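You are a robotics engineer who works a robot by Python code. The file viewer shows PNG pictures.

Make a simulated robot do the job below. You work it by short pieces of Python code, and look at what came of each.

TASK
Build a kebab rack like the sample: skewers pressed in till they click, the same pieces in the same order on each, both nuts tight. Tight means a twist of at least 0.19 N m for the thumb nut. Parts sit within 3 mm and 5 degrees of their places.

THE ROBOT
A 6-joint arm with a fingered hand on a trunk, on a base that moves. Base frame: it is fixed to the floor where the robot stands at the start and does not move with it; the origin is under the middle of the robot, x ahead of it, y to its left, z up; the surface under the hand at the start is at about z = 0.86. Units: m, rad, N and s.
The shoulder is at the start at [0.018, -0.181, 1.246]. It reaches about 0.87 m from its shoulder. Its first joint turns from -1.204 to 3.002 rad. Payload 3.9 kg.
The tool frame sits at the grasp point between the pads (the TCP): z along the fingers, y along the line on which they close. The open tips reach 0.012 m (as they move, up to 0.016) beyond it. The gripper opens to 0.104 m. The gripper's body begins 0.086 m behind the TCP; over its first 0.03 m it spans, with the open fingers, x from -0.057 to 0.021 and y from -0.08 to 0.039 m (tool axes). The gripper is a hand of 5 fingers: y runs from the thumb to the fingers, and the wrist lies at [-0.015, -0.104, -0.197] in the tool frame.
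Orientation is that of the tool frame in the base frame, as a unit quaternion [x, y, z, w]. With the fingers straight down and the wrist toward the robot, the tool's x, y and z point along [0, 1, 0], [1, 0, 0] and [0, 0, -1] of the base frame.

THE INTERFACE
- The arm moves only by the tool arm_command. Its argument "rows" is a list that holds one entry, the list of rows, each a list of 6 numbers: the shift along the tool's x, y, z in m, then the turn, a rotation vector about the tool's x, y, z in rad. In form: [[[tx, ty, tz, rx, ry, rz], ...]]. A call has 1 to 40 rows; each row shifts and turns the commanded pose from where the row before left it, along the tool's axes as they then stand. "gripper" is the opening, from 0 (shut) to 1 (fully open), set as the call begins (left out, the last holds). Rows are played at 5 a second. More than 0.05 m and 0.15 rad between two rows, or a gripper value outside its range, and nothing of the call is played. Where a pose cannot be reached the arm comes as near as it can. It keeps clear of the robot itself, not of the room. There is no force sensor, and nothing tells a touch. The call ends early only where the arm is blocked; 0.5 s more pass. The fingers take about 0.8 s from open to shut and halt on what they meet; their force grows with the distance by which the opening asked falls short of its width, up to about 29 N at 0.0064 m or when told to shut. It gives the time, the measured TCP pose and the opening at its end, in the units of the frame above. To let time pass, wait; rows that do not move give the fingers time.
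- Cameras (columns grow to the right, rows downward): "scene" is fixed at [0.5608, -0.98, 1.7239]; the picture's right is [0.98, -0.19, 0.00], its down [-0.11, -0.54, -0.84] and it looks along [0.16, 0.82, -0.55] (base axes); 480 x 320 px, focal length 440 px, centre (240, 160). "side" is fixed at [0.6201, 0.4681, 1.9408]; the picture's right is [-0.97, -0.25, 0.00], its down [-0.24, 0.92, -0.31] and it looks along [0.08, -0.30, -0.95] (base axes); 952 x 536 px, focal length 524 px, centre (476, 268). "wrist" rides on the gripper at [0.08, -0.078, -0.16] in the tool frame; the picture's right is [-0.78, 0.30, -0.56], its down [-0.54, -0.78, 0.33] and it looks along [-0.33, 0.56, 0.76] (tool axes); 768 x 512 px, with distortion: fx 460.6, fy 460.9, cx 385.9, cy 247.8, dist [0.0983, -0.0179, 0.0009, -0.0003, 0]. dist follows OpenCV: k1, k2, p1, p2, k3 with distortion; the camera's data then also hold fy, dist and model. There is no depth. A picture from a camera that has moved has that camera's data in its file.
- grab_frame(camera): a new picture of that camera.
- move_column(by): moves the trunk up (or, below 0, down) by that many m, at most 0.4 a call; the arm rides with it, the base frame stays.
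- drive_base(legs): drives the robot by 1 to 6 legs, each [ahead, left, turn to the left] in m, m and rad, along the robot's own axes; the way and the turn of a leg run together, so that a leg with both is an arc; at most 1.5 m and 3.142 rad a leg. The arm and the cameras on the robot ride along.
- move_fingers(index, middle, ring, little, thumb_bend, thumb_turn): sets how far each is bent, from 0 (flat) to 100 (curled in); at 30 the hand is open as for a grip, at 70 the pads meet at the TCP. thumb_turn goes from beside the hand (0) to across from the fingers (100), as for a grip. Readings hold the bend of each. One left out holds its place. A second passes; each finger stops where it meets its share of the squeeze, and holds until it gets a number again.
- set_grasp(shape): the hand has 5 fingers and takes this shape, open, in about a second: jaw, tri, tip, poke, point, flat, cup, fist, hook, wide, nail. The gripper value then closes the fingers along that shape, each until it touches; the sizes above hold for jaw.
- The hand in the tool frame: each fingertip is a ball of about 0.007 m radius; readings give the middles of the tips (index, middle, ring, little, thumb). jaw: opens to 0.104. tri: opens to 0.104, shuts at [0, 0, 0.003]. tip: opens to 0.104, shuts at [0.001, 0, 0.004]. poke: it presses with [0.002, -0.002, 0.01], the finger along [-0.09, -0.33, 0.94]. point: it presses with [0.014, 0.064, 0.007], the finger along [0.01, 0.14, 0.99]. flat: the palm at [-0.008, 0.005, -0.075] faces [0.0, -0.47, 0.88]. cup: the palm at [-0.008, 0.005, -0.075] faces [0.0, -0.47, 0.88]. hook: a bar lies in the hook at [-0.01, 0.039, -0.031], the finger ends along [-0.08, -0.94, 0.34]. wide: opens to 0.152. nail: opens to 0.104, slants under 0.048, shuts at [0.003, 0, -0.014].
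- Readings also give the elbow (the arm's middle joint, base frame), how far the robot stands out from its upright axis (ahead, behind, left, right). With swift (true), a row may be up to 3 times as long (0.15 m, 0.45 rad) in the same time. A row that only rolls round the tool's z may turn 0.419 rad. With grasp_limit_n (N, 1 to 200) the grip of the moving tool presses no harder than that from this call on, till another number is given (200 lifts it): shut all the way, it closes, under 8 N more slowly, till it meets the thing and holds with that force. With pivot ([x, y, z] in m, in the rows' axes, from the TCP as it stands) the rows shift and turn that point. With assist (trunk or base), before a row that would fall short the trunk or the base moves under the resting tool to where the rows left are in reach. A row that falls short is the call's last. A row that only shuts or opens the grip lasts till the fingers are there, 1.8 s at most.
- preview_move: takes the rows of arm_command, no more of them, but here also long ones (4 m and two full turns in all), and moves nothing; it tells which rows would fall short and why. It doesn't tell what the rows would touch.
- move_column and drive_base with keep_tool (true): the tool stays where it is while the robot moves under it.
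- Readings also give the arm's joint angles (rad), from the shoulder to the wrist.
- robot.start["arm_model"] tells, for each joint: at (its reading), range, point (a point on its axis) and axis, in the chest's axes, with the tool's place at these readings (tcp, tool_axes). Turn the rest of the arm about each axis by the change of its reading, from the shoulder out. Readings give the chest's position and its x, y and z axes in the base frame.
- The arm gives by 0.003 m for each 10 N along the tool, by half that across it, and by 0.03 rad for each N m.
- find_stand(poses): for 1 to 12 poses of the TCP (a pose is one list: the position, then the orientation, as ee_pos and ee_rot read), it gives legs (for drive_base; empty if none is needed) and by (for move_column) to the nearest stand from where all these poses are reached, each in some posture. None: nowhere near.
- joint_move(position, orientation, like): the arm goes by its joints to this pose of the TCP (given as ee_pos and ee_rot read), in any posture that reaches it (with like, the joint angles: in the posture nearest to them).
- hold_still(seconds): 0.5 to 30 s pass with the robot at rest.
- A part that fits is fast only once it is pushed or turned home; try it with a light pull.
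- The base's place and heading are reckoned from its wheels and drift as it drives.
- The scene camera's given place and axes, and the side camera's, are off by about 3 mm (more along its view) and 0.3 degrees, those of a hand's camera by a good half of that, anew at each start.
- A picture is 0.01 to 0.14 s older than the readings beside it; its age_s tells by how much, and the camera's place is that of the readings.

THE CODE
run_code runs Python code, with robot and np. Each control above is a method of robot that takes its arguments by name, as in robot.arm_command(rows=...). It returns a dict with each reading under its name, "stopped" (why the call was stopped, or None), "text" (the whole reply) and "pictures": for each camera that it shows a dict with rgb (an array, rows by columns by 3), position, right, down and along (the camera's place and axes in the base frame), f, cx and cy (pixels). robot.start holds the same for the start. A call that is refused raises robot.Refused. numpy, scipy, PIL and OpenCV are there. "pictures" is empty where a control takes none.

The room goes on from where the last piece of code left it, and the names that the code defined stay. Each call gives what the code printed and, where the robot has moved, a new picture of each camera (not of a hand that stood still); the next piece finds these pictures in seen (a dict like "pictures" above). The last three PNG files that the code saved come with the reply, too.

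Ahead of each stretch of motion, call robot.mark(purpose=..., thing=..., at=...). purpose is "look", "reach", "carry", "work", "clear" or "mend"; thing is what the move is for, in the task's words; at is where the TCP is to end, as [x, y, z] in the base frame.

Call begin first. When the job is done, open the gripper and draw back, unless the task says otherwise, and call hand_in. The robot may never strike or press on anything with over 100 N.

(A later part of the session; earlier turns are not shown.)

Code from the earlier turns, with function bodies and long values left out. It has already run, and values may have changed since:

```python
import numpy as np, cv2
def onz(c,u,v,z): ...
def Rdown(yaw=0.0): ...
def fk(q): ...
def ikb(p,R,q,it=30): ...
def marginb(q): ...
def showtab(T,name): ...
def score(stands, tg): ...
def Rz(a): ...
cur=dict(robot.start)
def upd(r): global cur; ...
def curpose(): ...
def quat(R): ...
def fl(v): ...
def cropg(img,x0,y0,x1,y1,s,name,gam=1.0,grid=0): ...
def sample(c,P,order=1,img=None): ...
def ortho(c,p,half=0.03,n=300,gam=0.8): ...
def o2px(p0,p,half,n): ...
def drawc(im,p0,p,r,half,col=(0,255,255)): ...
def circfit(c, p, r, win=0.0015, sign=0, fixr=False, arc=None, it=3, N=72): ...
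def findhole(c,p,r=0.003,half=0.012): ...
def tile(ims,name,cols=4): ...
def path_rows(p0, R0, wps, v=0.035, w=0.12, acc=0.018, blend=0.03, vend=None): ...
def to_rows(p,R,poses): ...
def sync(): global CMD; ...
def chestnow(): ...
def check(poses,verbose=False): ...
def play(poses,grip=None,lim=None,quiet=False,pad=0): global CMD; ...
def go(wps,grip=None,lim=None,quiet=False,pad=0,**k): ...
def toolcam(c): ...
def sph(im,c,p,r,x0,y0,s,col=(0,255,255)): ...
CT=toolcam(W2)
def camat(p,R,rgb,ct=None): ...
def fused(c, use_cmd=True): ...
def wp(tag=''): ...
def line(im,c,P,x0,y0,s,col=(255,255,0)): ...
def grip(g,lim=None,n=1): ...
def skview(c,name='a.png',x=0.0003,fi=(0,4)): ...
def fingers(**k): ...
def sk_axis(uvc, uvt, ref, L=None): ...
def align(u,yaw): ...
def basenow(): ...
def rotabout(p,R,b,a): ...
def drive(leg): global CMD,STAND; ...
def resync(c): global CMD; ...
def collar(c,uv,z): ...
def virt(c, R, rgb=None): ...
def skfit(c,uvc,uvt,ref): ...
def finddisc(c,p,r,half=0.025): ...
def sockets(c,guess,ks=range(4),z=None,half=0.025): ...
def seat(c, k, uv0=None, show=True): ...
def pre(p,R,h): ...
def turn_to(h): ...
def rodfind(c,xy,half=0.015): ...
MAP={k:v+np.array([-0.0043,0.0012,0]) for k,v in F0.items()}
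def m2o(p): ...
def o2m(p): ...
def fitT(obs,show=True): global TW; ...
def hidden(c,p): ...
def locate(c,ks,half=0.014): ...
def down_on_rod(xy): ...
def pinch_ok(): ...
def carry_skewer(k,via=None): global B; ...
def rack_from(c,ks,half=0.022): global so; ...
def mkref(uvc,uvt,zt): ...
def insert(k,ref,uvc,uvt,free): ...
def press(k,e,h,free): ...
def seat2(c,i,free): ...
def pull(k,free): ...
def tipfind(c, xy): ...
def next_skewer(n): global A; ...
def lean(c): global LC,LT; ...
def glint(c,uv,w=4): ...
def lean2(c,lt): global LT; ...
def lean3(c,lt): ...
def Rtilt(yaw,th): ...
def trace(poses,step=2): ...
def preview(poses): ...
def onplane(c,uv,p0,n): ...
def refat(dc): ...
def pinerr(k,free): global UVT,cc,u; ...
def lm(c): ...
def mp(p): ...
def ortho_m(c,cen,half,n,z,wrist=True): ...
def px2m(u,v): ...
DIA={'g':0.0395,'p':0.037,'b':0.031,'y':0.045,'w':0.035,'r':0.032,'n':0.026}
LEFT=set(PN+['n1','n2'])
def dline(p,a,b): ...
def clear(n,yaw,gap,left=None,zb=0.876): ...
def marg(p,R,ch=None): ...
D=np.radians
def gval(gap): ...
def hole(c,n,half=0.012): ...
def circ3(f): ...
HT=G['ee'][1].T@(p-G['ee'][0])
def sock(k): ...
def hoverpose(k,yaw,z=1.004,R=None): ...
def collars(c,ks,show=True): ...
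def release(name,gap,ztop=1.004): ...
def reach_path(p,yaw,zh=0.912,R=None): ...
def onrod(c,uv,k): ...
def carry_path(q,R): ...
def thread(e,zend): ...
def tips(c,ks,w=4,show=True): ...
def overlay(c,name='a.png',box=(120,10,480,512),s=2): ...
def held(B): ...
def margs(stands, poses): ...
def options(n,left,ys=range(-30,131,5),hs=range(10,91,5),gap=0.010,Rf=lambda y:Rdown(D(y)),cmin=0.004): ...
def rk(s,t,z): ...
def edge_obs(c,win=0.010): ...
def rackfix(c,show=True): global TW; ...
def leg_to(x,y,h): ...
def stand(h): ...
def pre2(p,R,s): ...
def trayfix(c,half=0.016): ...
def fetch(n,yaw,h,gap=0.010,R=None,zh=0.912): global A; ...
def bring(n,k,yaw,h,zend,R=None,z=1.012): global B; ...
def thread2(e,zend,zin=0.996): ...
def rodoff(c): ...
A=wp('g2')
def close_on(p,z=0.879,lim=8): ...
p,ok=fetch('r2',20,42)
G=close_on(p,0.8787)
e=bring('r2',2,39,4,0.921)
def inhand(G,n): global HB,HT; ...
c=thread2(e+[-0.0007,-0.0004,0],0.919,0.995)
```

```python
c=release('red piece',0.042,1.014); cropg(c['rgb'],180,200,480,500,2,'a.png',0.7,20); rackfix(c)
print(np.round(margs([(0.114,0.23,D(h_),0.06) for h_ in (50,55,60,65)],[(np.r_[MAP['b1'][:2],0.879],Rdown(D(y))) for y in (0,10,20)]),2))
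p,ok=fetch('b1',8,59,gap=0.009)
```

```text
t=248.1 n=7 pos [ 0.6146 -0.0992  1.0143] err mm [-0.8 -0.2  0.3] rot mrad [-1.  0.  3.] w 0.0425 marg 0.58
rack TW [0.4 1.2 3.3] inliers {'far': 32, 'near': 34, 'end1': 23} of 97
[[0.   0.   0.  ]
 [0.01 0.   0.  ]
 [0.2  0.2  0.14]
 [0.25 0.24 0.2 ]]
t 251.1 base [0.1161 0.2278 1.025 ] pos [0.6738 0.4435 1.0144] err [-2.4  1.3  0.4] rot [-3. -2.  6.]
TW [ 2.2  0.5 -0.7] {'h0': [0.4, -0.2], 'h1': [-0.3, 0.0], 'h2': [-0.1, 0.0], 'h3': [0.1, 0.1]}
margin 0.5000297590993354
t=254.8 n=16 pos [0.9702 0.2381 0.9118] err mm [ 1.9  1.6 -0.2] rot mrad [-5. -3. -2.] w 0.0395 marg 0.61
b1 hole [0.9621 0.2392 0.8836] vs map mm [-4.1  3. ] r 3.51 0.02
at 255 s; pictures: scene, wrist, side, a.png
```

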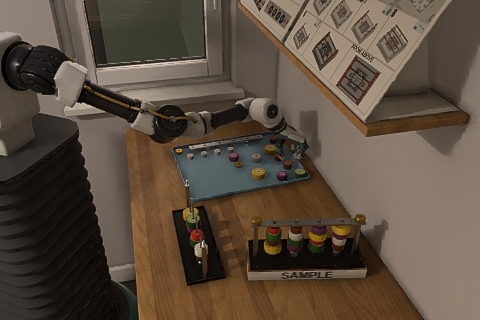

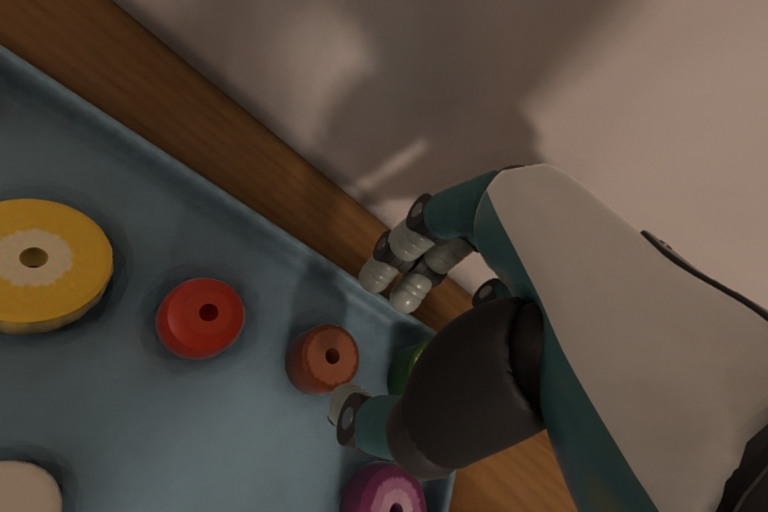

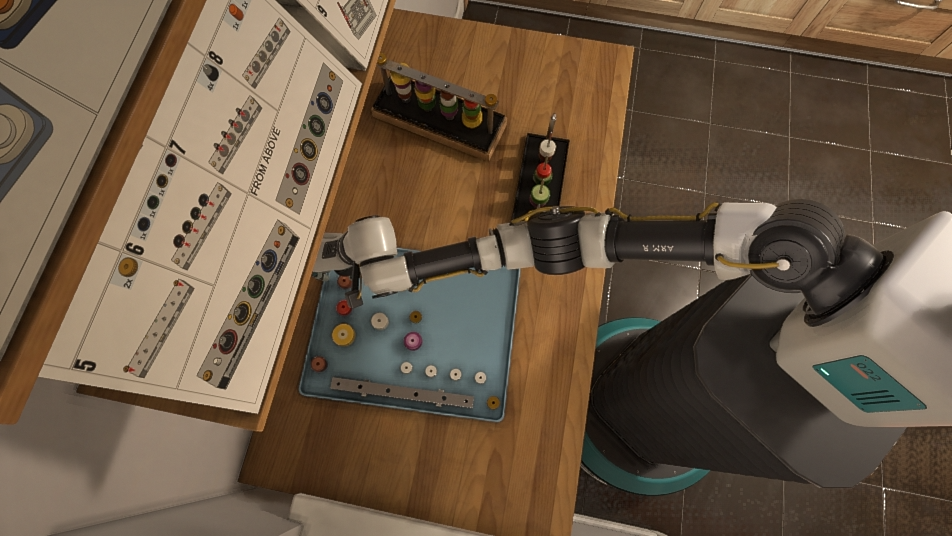

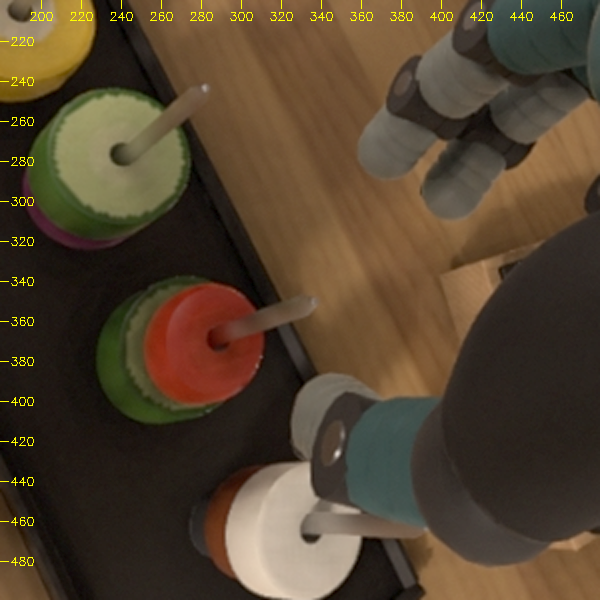

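```python
print(cur['chest position'],cur['joint angles'],cur['trunk travel left (down, up)'])
obs=trayfix(A); 
for uv in [(112,0),(250,115),(350,197),(465,290)]: print('wall',o2m(onz(A,*uv,0.860)))
G=close_on(p); inhand(G,'b1')
e=bring('b1',4,38,8,0.921)
```

```text
[0.1073, 0.2023, 1.3081] [0.553, 0.824, 0.0, 0.792, 0.415, -0.929, 0.431] [-0.411, 0.047]
TW [-1.2  0.6  2.4] {'r1': [-0.1, 0.0]}
wall [1.0516 0.4153 0.86  ]
wall [1.0554 0.3378 0.86  ]
wall [1.0595 0.2673 0.86  ]
wall [1.0659 0.1692 0.86  ]
t=256.7 n=4 pos [0.9618 0.2377 0.8792] err mm [-1.3 -1.3  0.2] rot mrad [-5. -3. -2.] w 0.0395 marg 0.61
t 258.1 w 0.0237 [62.0, 62.0, 96.0, 96.0, 60.0, 100.0] [0.0094, 0.0173, 0.0035] [-0.0086, 0.017, 0.0035] [0.0007, -0.0208, 0.0027] err [-0.9  0.4  0.9]
in tool [-0.0002 -0.0035 -0.0038] -> [-0.     -0.0036 -0.0041] r 3.52 0.03 fingers [ 0.0007 -0.0008] 0.013 bottom 0.0146
t=262.4 n=16 pos [0.5909 0.4719 1.0103] err mm [-2.3 -0.  -1.7] rot mrad [ 2. -0.  2.] w 0.0215 marg 0.4
t 265.1 base [0.1154 0.2273 0.136 ] pos [0.6049 0.0141 1.0113] err [-0.7  3.4 -0.7] rot [-1. -2.  0.]
rack TW [0.5 0.2 2.3] inliers {'far': 13, 'near': 13, 'end1': 29} of 62
tip 3 [402.6 462.2] [-0.17 -0.48]
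hole [0.6034 0.0109 1.0153] shift in hand mm [-0.42  0.76  0.  ] 3.51 0.04
err mm [ 2.4928 -0.5818] [0.0084, 0.0157, 0.0041] [0.0007, -0.0208, 0.0027]
at 265 s; pictures: scene, wrist, side
```

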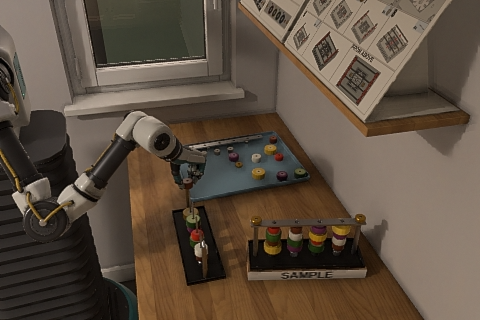

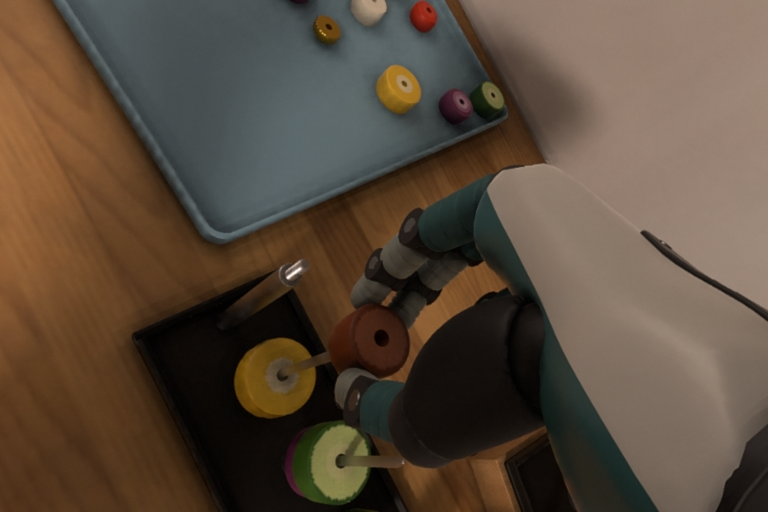

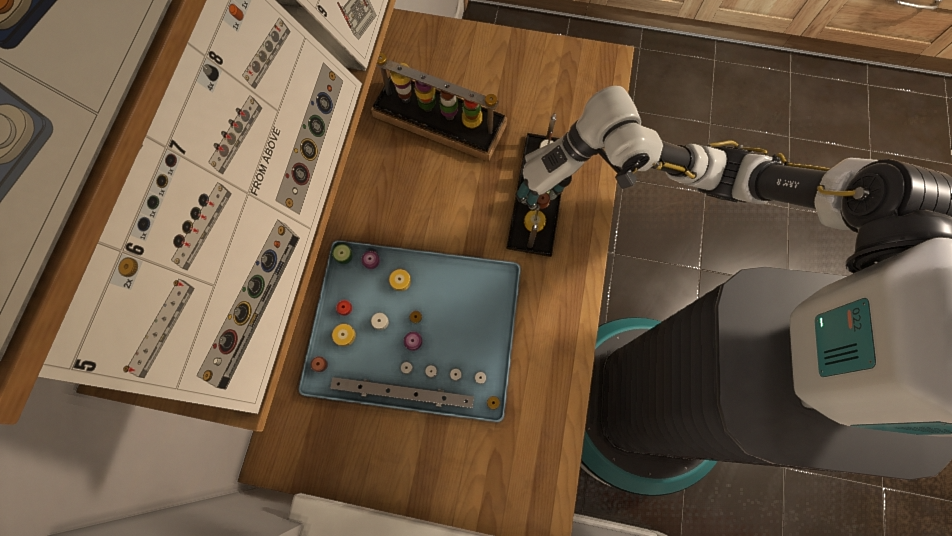

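```python
c=thread2(e+[-0.0001,-0.0003,0],0.9215,0.996)
hs=list(range(0,76,5))
for xy,z,y in [((0.80,0.18),0.96,10),((0.83,0.19),0.96,10),((0.83,0.19),0.96,30),((0.83,0.23),0.96,10),((0.83,0.23),0.96,30),((0.81,0.23),0.96,30),((0.81,0.23),0.96,50),((0.84,0.20),1.0,10),((0.84,0.20),1.0,30),((0.85,0.24),1.0,20),((0.82,0.21),1.0,40)]:
    print(xy,z,y,' '.join(f'{v*100:2.0f}' for v in margs([(0.116,0.228,D(h_),0.06) for h_ in hs],[(np.r_[xy,z],Rdown(D(y)))])[:,0]))
print(' '*22,hs)
```

```text
t=268.0 n=9 pos [0.6058 0.0111 0.9216] err mm [-2.  -1.   0.1] rot mrad [-1. -1. -0.] w 0.0215 marg 0.42
[[0.0084, 0.0157, 0.0041], [-0.0086, 0.017, 0.0035], [-0.0245, -0.0058, -0.0644], [-0.0374, -0.0055, -0.0701], [0.0007, -0.0208, 0.0027]] None
(0.8, 0.18) 0.96 10 11 19 28 37 48 59 62 62 59 42  0  0  0  0  0  0
(0.83, 0.19) 0.96 10 12 20 28 37 47 58 69 67 64 52 32  0  0  0  0  0
(0.83, 0.19) 0.96 30  0 26 35 44 55 65 67 65 59 46 21  0  0  0  0  0
(0.83, 0.23) 0.96 10  0 14 22 30 39 50 61 67 65 61 47 22  0  0  0  0
(0.83, 0.23) 0.96 30  0 20 28 37 47 57 68 69 65 56 40  0  0  0  0  0
(0.81, 0.23) 0.96 30 11 18 26 36 46 57 66 66 65 53 34  0  0  0  0  0
(0.81, 0.23) 0.96 50  0 18 33 42 52 60 62 64 59 49 30  0  0  0  0  0
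(0.84, 0.2) 1.0 10 11 18 27 36 46 57 61 58 58 50 29  0  0  0  0  0
(0.84, 0.2) 1.0 30  0 25 33 43 53 63 62 62 57 44 17  0  0  0  0  0
(0.85, 0.24) 1.0 20  0  0 24 33 42 53 64 63 62 57 43 13  0  0  0  0
(0.82, 0.21) 1.0 40 14 25 34 43 54 57 57 59 55 40  0  0  0  0  0  0
                       [0, 5, 10, 15, 20, 25, 30, 35, 40, 45, 50, 55, 60, 65, 70, 75]
at 268 s; pictures: scene, wrist, side
```

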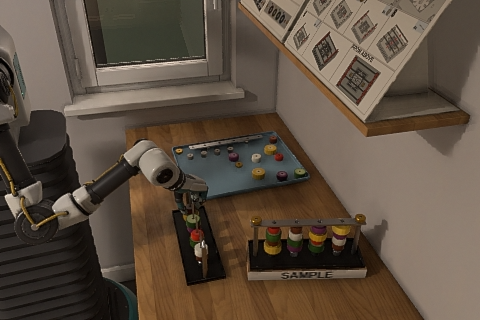

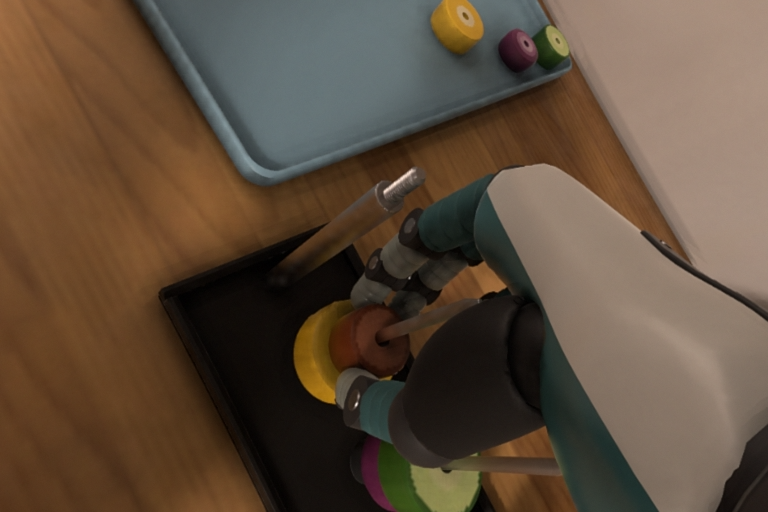

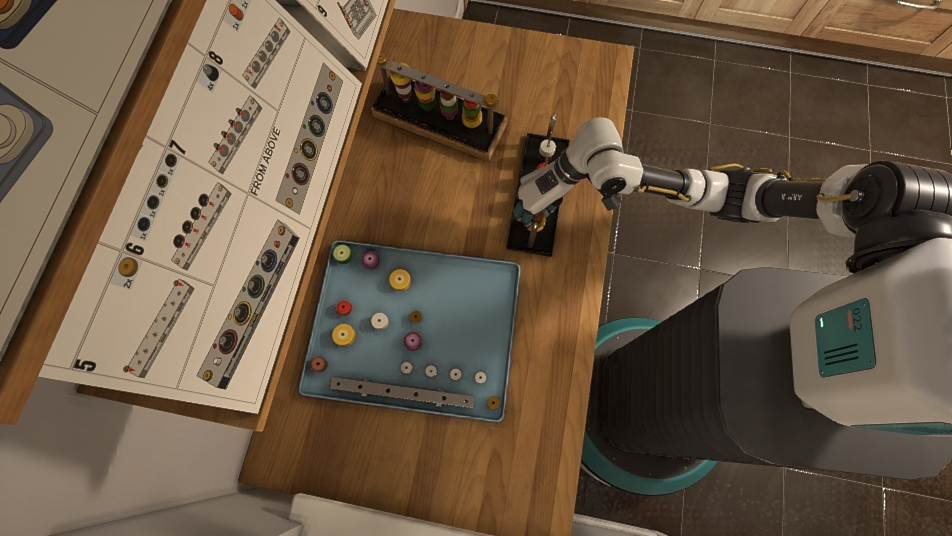

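```python
c=release('brown piece',0.041,1.014); cropg(c['rgb'],180,200,480,500,2,'a.png',0.7,20); rackfix(c)
options('p2',LEFT,ys=range(10,70,10)); options('y1',LEFT,ys=range(0,70,10)); options('w2',LEFT,ys=range(0,70,10))
p,ok=fetch('p2',35,24)
```

```text
t=270.7 n=7 pos [0.6054 0.0117 1.0138] err mm [-2.4 -0.4 -0.2] rot mrad [-2.  2. -0.] w 0.0412 marg 0.41
rack TW [0.5 0.4 1.5] inliers {'far': 14, 'near': 14, 'end1': 28} of 64
p2 y10:c22,h25..60,m0.64@45  y20:c25,h20..60,m0.68@50  y30:c21,h20..60,m0.71@45  y40:c16,h20..60,m0.72@45  y50:c11,h15..55,m0.68@45  y60:c7,h20..55,m0.63@45
y1 y0:c14,h20..55,m0.65@40  y10:c16,h20..55,m0.64@40  y20:c20,h20..50,m0.61@40  y30:c26,h20..50,m0.57@40  y40:c32,h25..50,m0.51@40  y50:c36,h30..50,m0.45@45  y60:c32,h35..55,m0.40@45
w2 y0:c18,h30..65,m0.59@50  y10:c15,h30..65,m0.60@50  y20:c14,h30..60,m0.58@50  y30:c14,h30..60,m0.55@50  y40:c15,h35..60,m0.50@50  y50:c14,h40..60,m0.45@50  y60:c14,h45..60,m0.39@55
t 271.9 base [0.1155 0.2305 0.419 ] pos [0.6478 0.1567 1.0122] err [-0.6 -4.1 -1.8] rot [-3.  1.  5.]
TW [ 0.9  0.1 -3. ] {'h0': [0.0, -0.0]}
margin 0.3507905024859672
t=274.7 n=10 pos [0.7897 0.3196 0.9113] err mm [-1.2 -1.4 -0.7] rot mrad [-4.  2.  6.] w 0.0455 marg 0.35
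p2 hole [0.7871 0.3205 0.8839] vs map mm [-2.   0.8] r 3.46 0.03
at 275 s; pictures: scene, wrist, side, a.png
```

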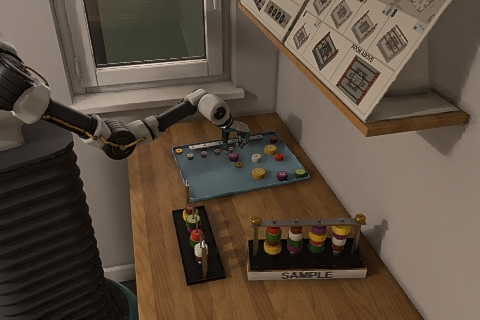

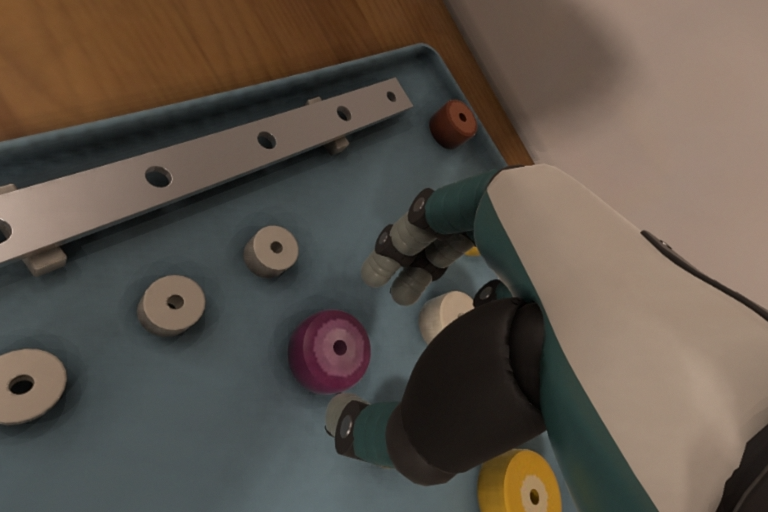

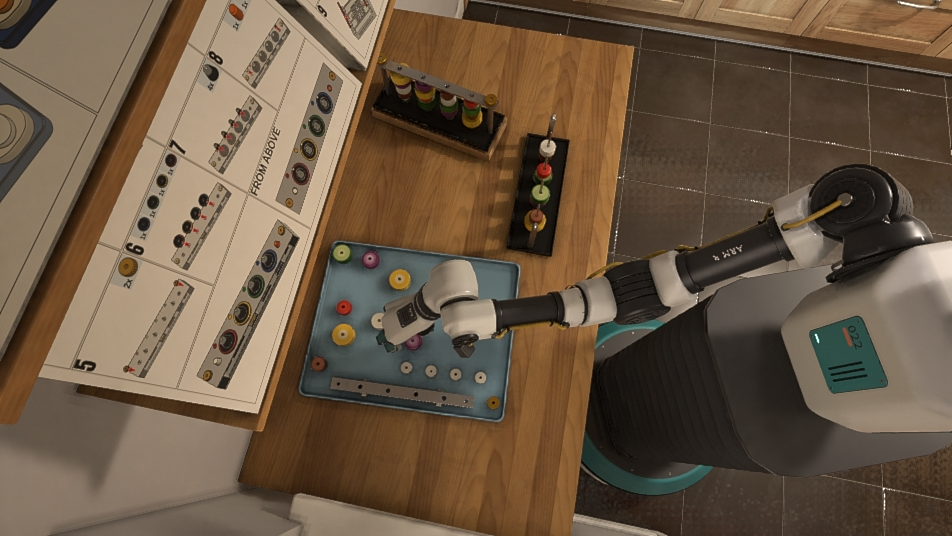

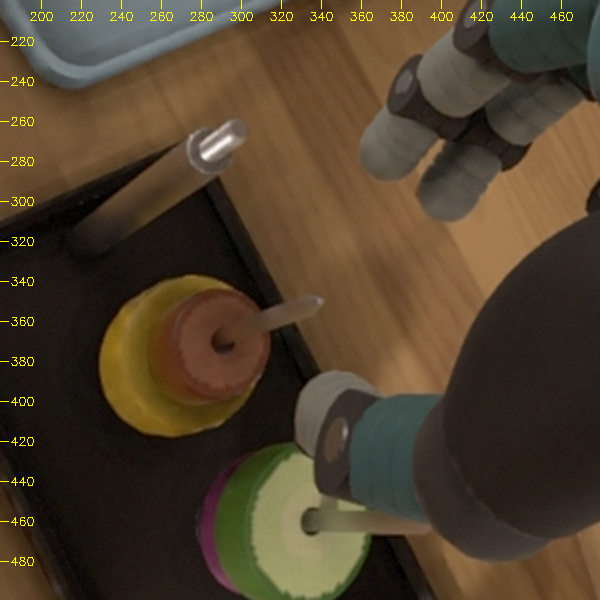

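```python
print('tops',onrod(c,(291.5,369.5),4),onrod(c,(335,460),3))
G=close_on(p,0.8783); inhand(G,'p2')
e=bring('p2',1,50,3,0.94)
```

```text
tops 0.9266608206641911 0.9211594921582151
t=276.0 n=4 pos [0.7886 0.3229 0.88  ] err mm [-1.3  0.7  1.6] rot mrad [-4.  2.  6.] w 0.0455 marg 0.37
t 277.2 w 0.0335 [57.0, 58.0, 97.0, 97.0, 57.0, 100.0] [0.0092, 0.0235, 0.0038] [-0.0094, 0.0233, 0.0038] [-0.0001, -0.0231, 0.0021] err [-1.   0.3  1.5]
in tool [ 0.0003 -0.0018 -0.0046] -> [ 0.0002 -0.0017 -0.0044] r 3.47 0.02 fingers [0.0001 0.0011] 0.0172 bottom 0.0141
t=279.9 n=11 pos [0.7217 0.0464 1.0139] err mm [-1.2  0.2  1.9] rot mrad [3. 4. 2.] w 0.0329 marg 0.37
t 281.6 base [0.1173 0.2284 0.052 ] pos [ 0.6161 -0.159   1.0143] err [-2.2  2.6  2.3] rot [1. 4. 1.]
rack TW [0.1 0.1 1.8] inliers {'far': 38, 'near': 40, 'end1': 21} of 110
tip 2 [301.6 232.5] [ 0.05 -0.05]
tip 3 [268.4 130.5] [-0.06 -0.24]
tip 4 [236.3  33.2] [-0.04 -0.36]
hole [ 0.6166 -0.1609  1.0185] shift in hand mm [-0.81  0.08 -0.  ] 3.48 0.02
err mm [-0.1994  3.1618] [0.01, 0.0225, 0.0038] [-0.0004, -0.0227, 0.0025]
at 282 s; pictures: scene, wrist, side
```

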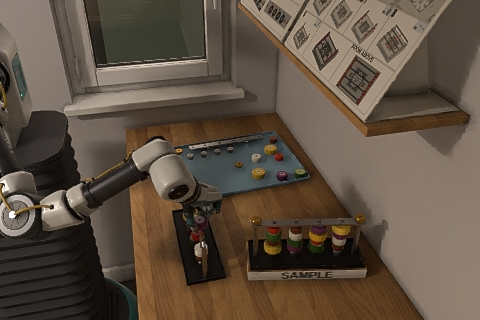

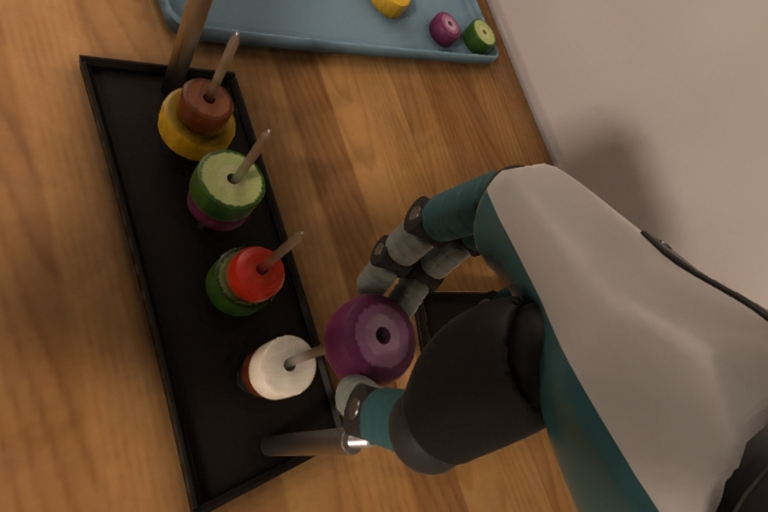

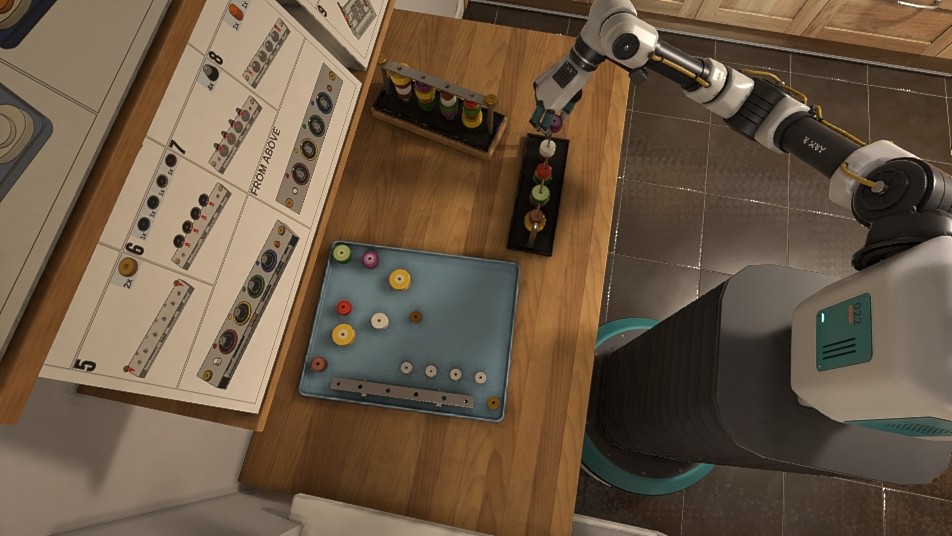

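```python
c=thread2(e,0.9415,0.996)
```

```text
t=283.8 n=9 pos [ 0.6166 -0.1543  0.9424] err mm [-0.4  1.8  0.9] rot mrad [-2.  3.  2.] w 0.0325 marg 0.49
[[0.01, 0.0225, 0.0038], [-0.0079, 0.0233, 0.004], [-0.025, -0.0033, -0.0651], [-0.0371, -0.0051, -0.0694], [0.0004, -0.0231, 0.0032]] None
at 284 s; pictures: scene, wrist, side
```

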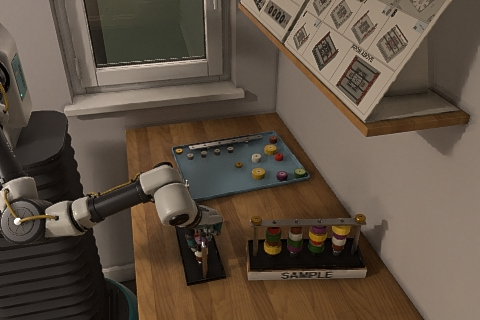

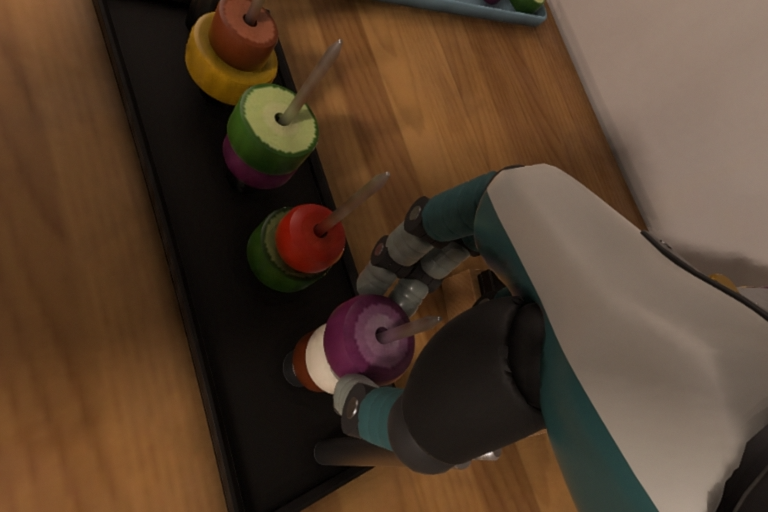

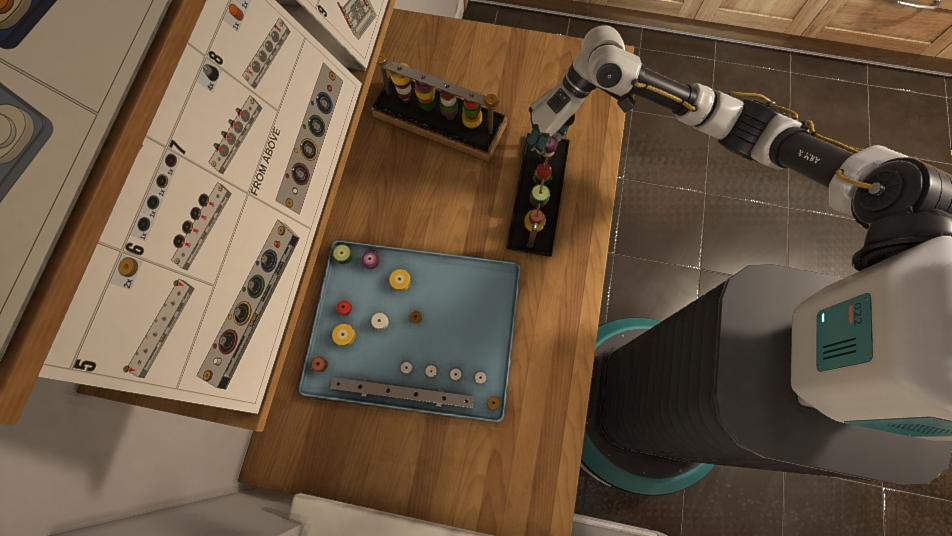

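```python
c=release('purple piece',0.046,1.014); cropg(c['rgb'],180,200,480,500,2,'a.png',0.7,20); rackfix(c)
p,ok=fetch('y1',25,26)
```

```text
t=286.4 n=7 pos [ 0.6156 -0.1554  1.0135] err mm [-1.4  0.7 -0.5] rot mrad [-3.  1.  2.] w 0.046 marg 0.49
rack TW [-0.9 -0.9  3. ] inliers {'far': 37, 'near': 35, 'end1': 21} of 107
t 288.1 base [0.1138 0.2287 0.45  ] pos [0.7259 0.0656 1.0155] err [ 2.8 -1.1  1.5] rot [-3. -0.  3.]
margin 0.4877450531560201
t=290.8 n=11 pos [0.8538 0.2073 0.91  ] err mm [ 0.5  1.3 -2. ] rot mrad [3. 1. 3.] w 0.0522 marg 0.49
y1 hole [0.852  0.2034 0.8835] vs map mm [ 0.7 -1.7] r 3.49 0.02
at 291 s; pictures: scene, wrist, side, a.png
```

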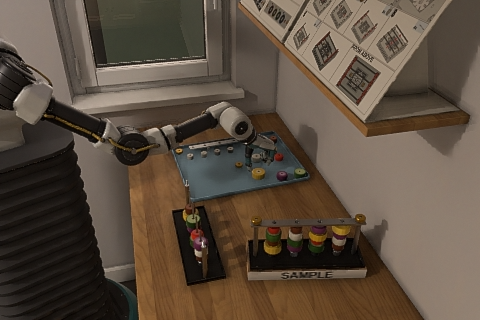

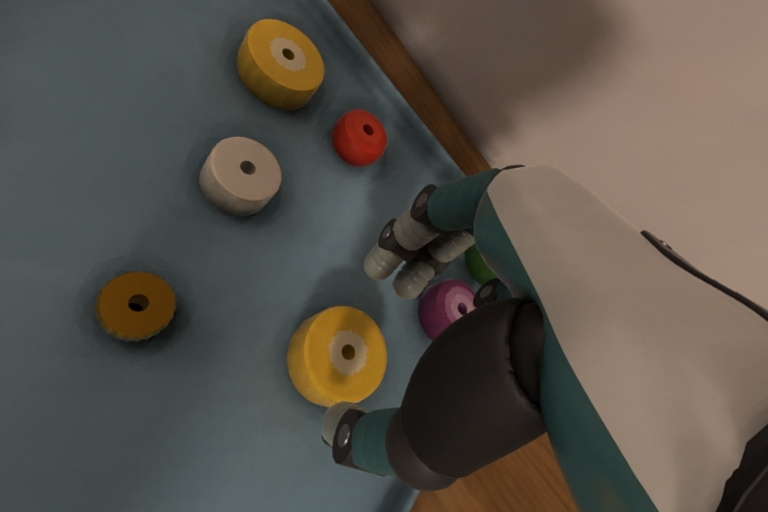

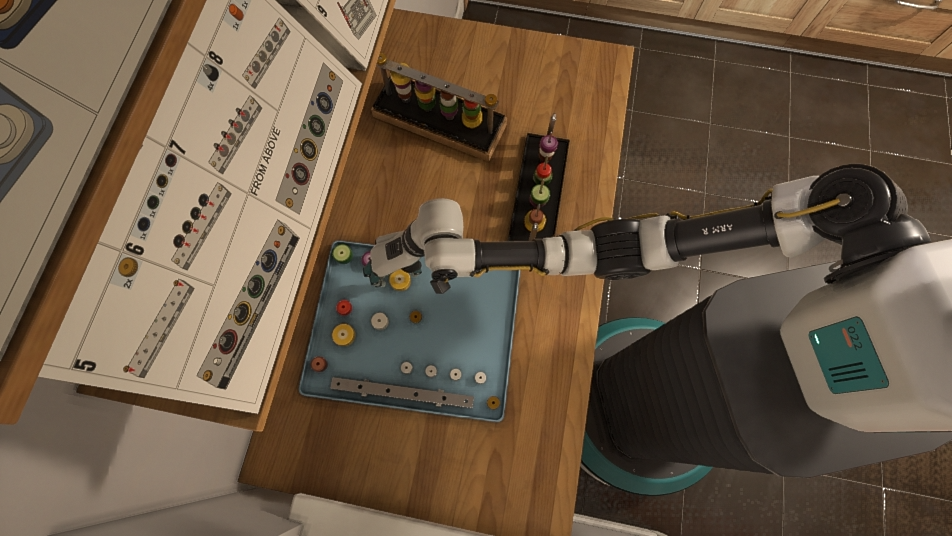

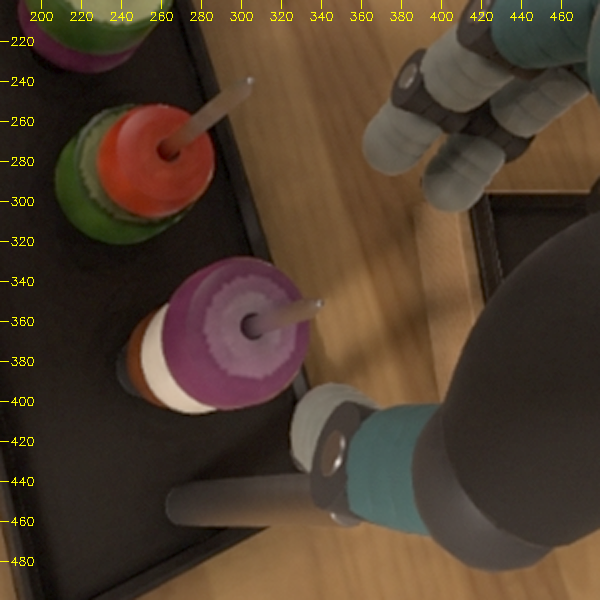

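```python
print('tops',onrod(c,(305.3,362.3),1),onrod(c,(263.5,274),2))
G=close_on(p); inhand(G,'y1')
e=bring('y1',2,39,4,0.94)
```

```text
tops 0.9440404692372156 0.9248238502125472
t=291.9 n=4 pos [0.8548 0.2042 0.8784] err mm [ 0.4  0.7 -1.2] rot mrad [ 3. -2.  3.] w 0.0522 marg 0.61
t 293.0 w 0.0385 [55.0, 56.0, 97.0, 98.0, 55.0, 100.0] [0.0084, 0.0265, 0.0039] [-0.0092, 0.0264, 0.0038] [-0.0004, -0.0272, 0.0027] err [ 0.1  0.6 -1.1]
in tool [ 0.0015 -0.001  -0.0051] -> [ 0.0013 -0.0009 -0.0048] r 3.5 0.02 fingers [-0.0003  0.0003] 0.0205 bottom 0.0132
t=296.0 n=9 pos [0.7004 0.1069 1.0095] err mm [-0.6  0.4 -2.5] rot mrad [-0.  0. -1.] w 0.0371 marg 0.53
t 297.8 base [0.1195 0.2317 0.065 ] pos [ 0.6158 -0.0999  1.0104] err [-2.   2.2 -1.6] rot [1. 2. 6.]
rack TW [0.4 0.6 1.3] inliers {'far': 28, 'near': 26, 'end1': 23} of 95
tip 1 [395.2 469. ] [-0.14 -1.22]
tip 3 [282.9 244.9] [-0.26 -0.78]
tip 4 [227.4 137.7] [-0.26 -0.59]
hole [ 0.6147 -0.0997  1.0158] shift in hand mm [-0.37 -0.33 -0.  ] 3.5 0.02
err mm [-1.7066 -1.9837] [0.0084, 0.0258, 0.0039] [-0.0004, -0.0272, 0.0027]
at 298 s; pictures: scene, wrist, side
```

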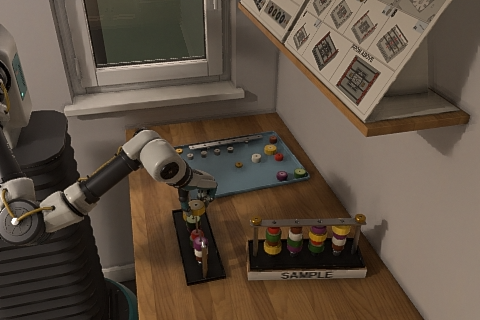

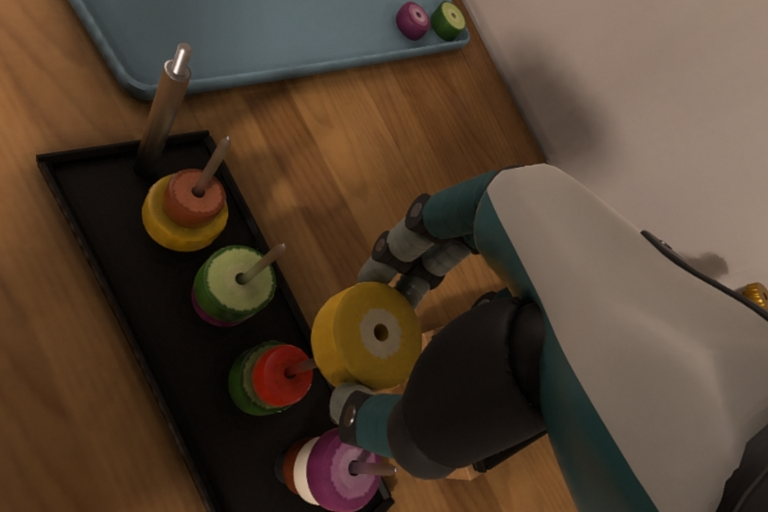

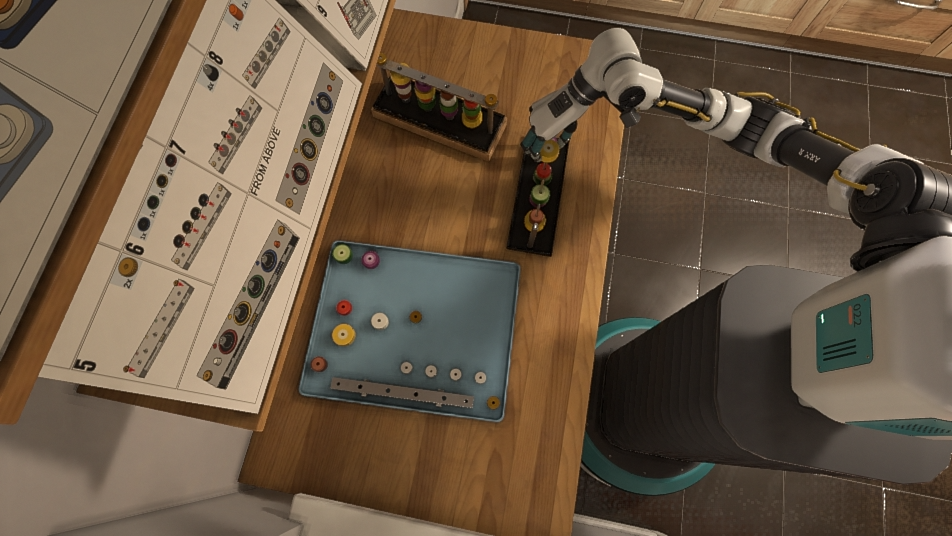

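```python
c=thread2(e+[-0.0002,-0.0008,0],0.940,0.995)
```

```text
t=300.5 n=9 pos [ 0.6137 -0.1033  0.9395] err mm [-0.6 -0.8 -0.5] rot mrad [-3.  4.  2.] w 0.0371 marg 0.58
[[0.0084, 0.0258, 0.0039], [-0.0095, 0.0252, 0.0049], [-0.0256, -0.0043, -0.065], [-0.0366, -0.0063, -0.0707], [-0.0004, -0.0272, 0.0027]] None
at 301 s; pictures: scene, wrist, side
```

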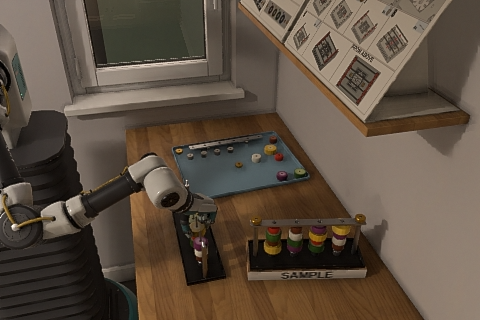

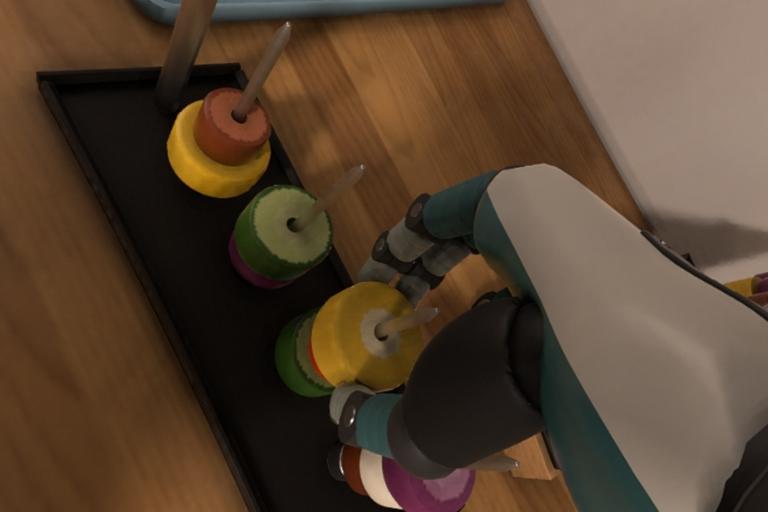

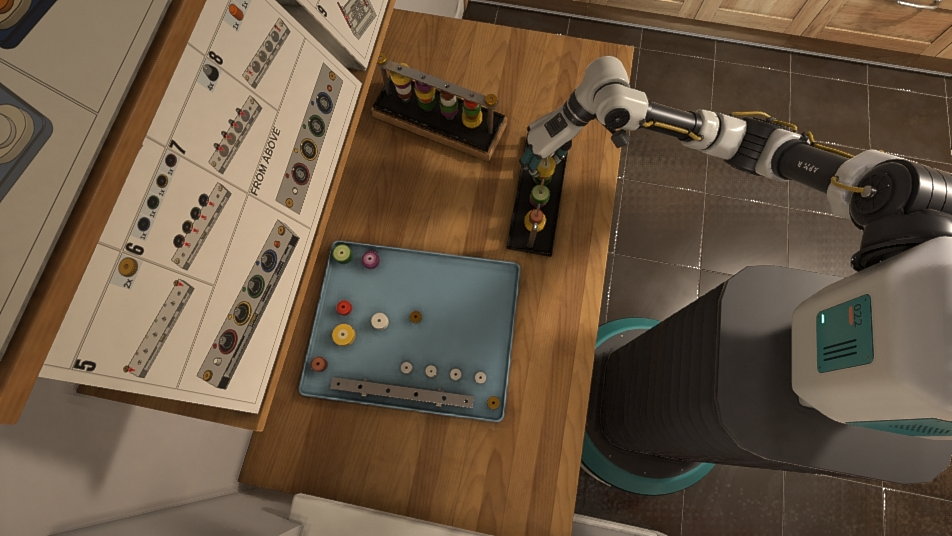

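```python
c=release('yellow piece',0.054,1.014); cropg(c['rgb'],180,200,480,500,2,'a.png',0.7,20); rackfix(c)
p,ok=fetch('w2',20,35)
```

```text
t=303.0 n=7 pos [ 0.6125 -0.1025  1.0127] err mm [-1.8 -0.  -1.3] rot mrad [-2.  5.  1.] w 0.0534 marg 0.58
rack TW [-0.5 -0.3  1.8] inliers {'far': 27, 'near': 34, 'end1': 24} of 94
t 304.7 base [0.1174 0.2276 0.611 ] pos [0.713  0.2047 1.0129] err [-0.8  5.7 -1.1] rot [-4.  4.  4.]
TW [-0.  -0.7 -0.1] {'h0': [0.5, -0.2], 'h1': [-0.4, 0.2]}
margin 0.5285832038840066
t=307.4 n=11 pos [0.8684 0.2985 0.9142] err mm [ 0.6 -0.8  2.2] rot mrad [-2.  4.  4.] w 0.0448 marg 0.53
w2 hole [0.8648 0.3003 0.8843] vs map mm [-1.   1.7] r 3.49 0.02
at 307 s; pictures: scene, wrist, side, a.png
```

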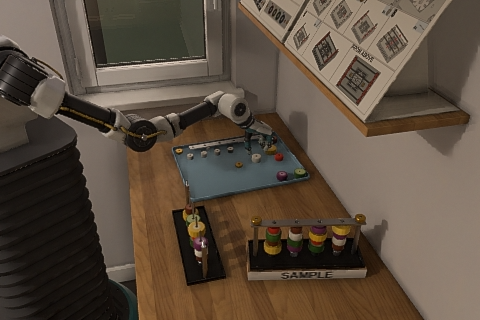

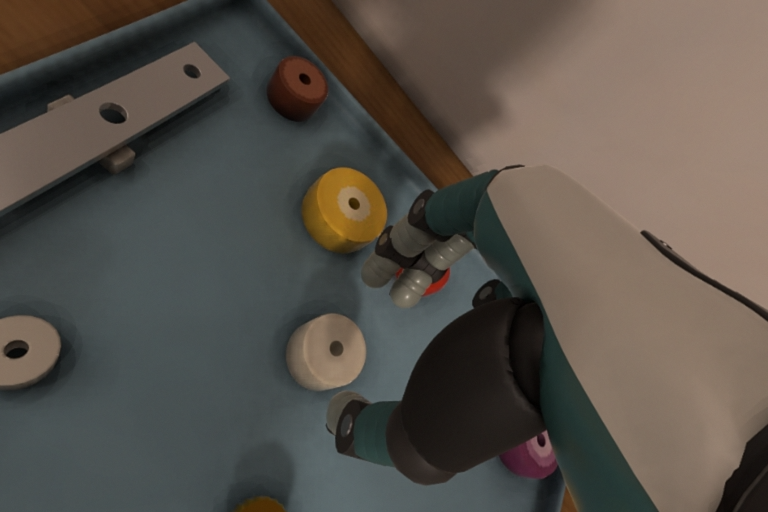

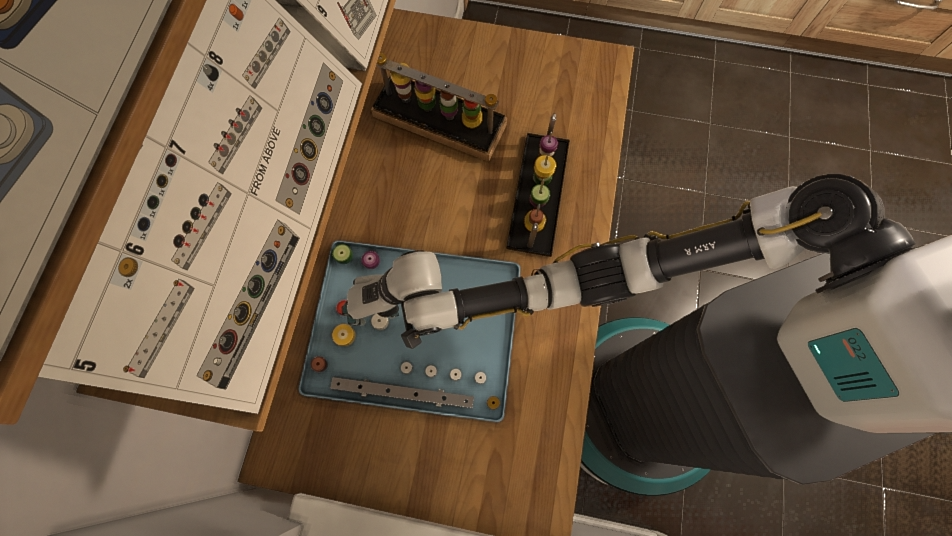

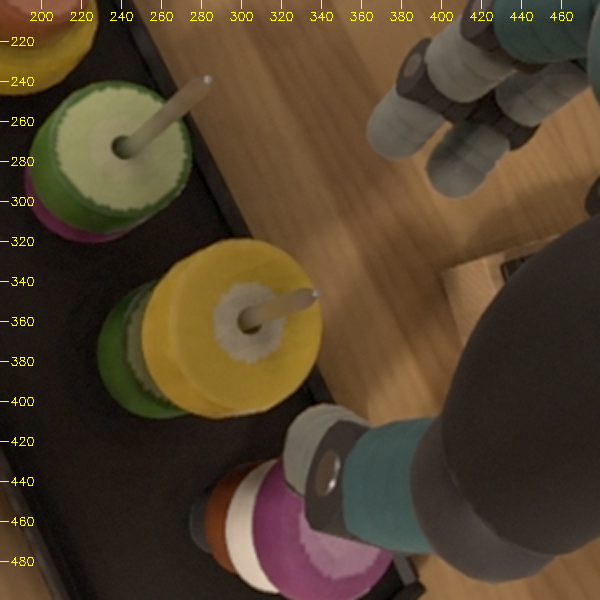

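```python
print('tops',onrod(c,(304,359.5),2),onrod(c,(240.5,272.5),3))
G=close_on(p); inhand(G,'w2')
e=bring('w2',3,39,6,0.94)
```

```text
tops 0.945309870323748 0.9253186099997786
t=309.0 n=4 pos [0.8654 0.3005 0.8782] err mm [-0.8 -1.  -0.2] rot mrad [-2.  4.  4.] w 0.0448 marg 0.62
t 310.8 w 0.0243 [60.0, 60.0, 99.0, 100.0, 60.0, 100.0] [0.0084, 0.0186, 0.0043] [-0.0082, 0.0189, 0.0037] [0.0001, -0.0214, 0.0035] err [-0.7 -1.2  0. ]
in tool [ 0.001  -0.003  -0.0055] -> [ 0.0007 -0.0027 -0.005 ] r 3.5 0.02 fingers [-0.0002 -0.0005] 0.0139 bottom 0.0135
t=314.0 n=11 pos [0.6829 0.227  1.0133] err mm [ 0.8 -0.1  1.3] rot mrad [-3. -4. -5.] w 0.0251 marg 0.5
t 315.8 base [0.1162 0.2285 0.107 ] pos [ 0.6094 -0.0473  1.0133] err [-1.  -2.6  1.3] rot [-2. -4. -5.]
rack TW [-0.1  1.1  4. ] inliers {'far': 24, 'near': 22, 'end1': 21} of 76
tip 4 [280.7 233.1] [ 0.   -0.24]
hole [ 0.6078 -0.0489  1.0181] shift in hand mm [-0.57  0.07  0.  ] 3.49 0.02
err mm [1.8101 5.1322] [0.0084, 0.0186, 0.0043] [0.0001, -0.0214, 0.0035]
at 316 s; pictures: scene, wrist, side
```

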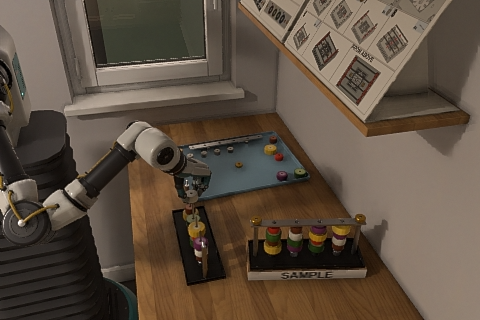

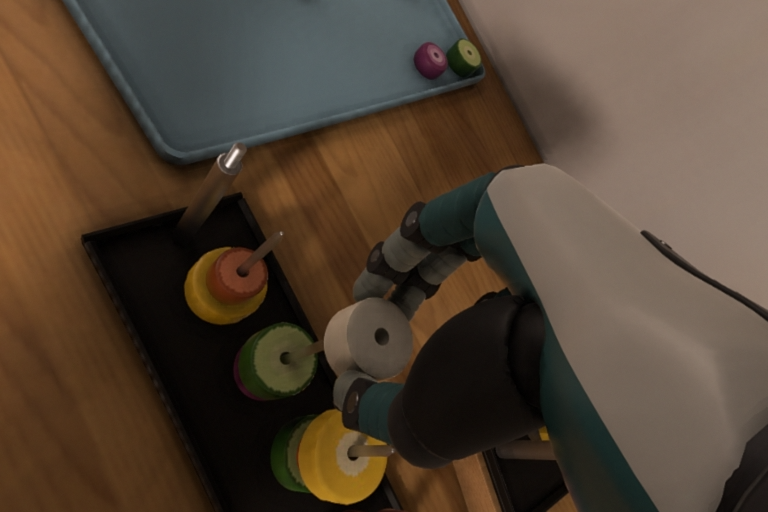

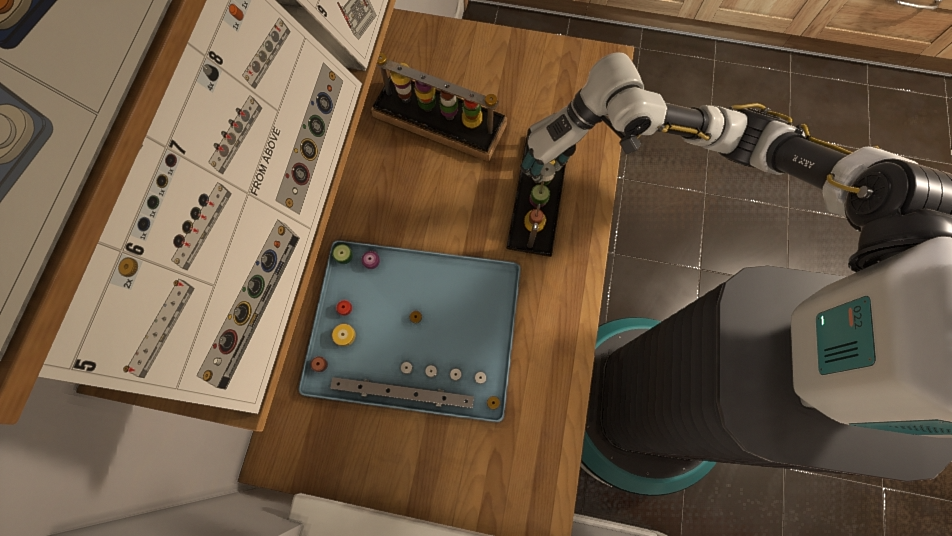

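```python
c=thread2(e+[0,-0.0002,0],0.940,0.995)
```

```text
t=317.9 n=9 pos [ 0.6122 -0.043   0.941 ] err mm [ 0.4 -0.6  1. ] rot mrad [-2.  2.  4.] w 0.0256 marg 0.5
[[0.0084, 0.0186, 0.0043], [-0.0082, 0.0189, 0.0037], [-0.0251, -0.0041, -0.0659], [-0.0366, -0.0073, -0.0707], [0.0001, -0.0214, 0.0035]] None
at 318 s; pictures: scene, wrist, side
```

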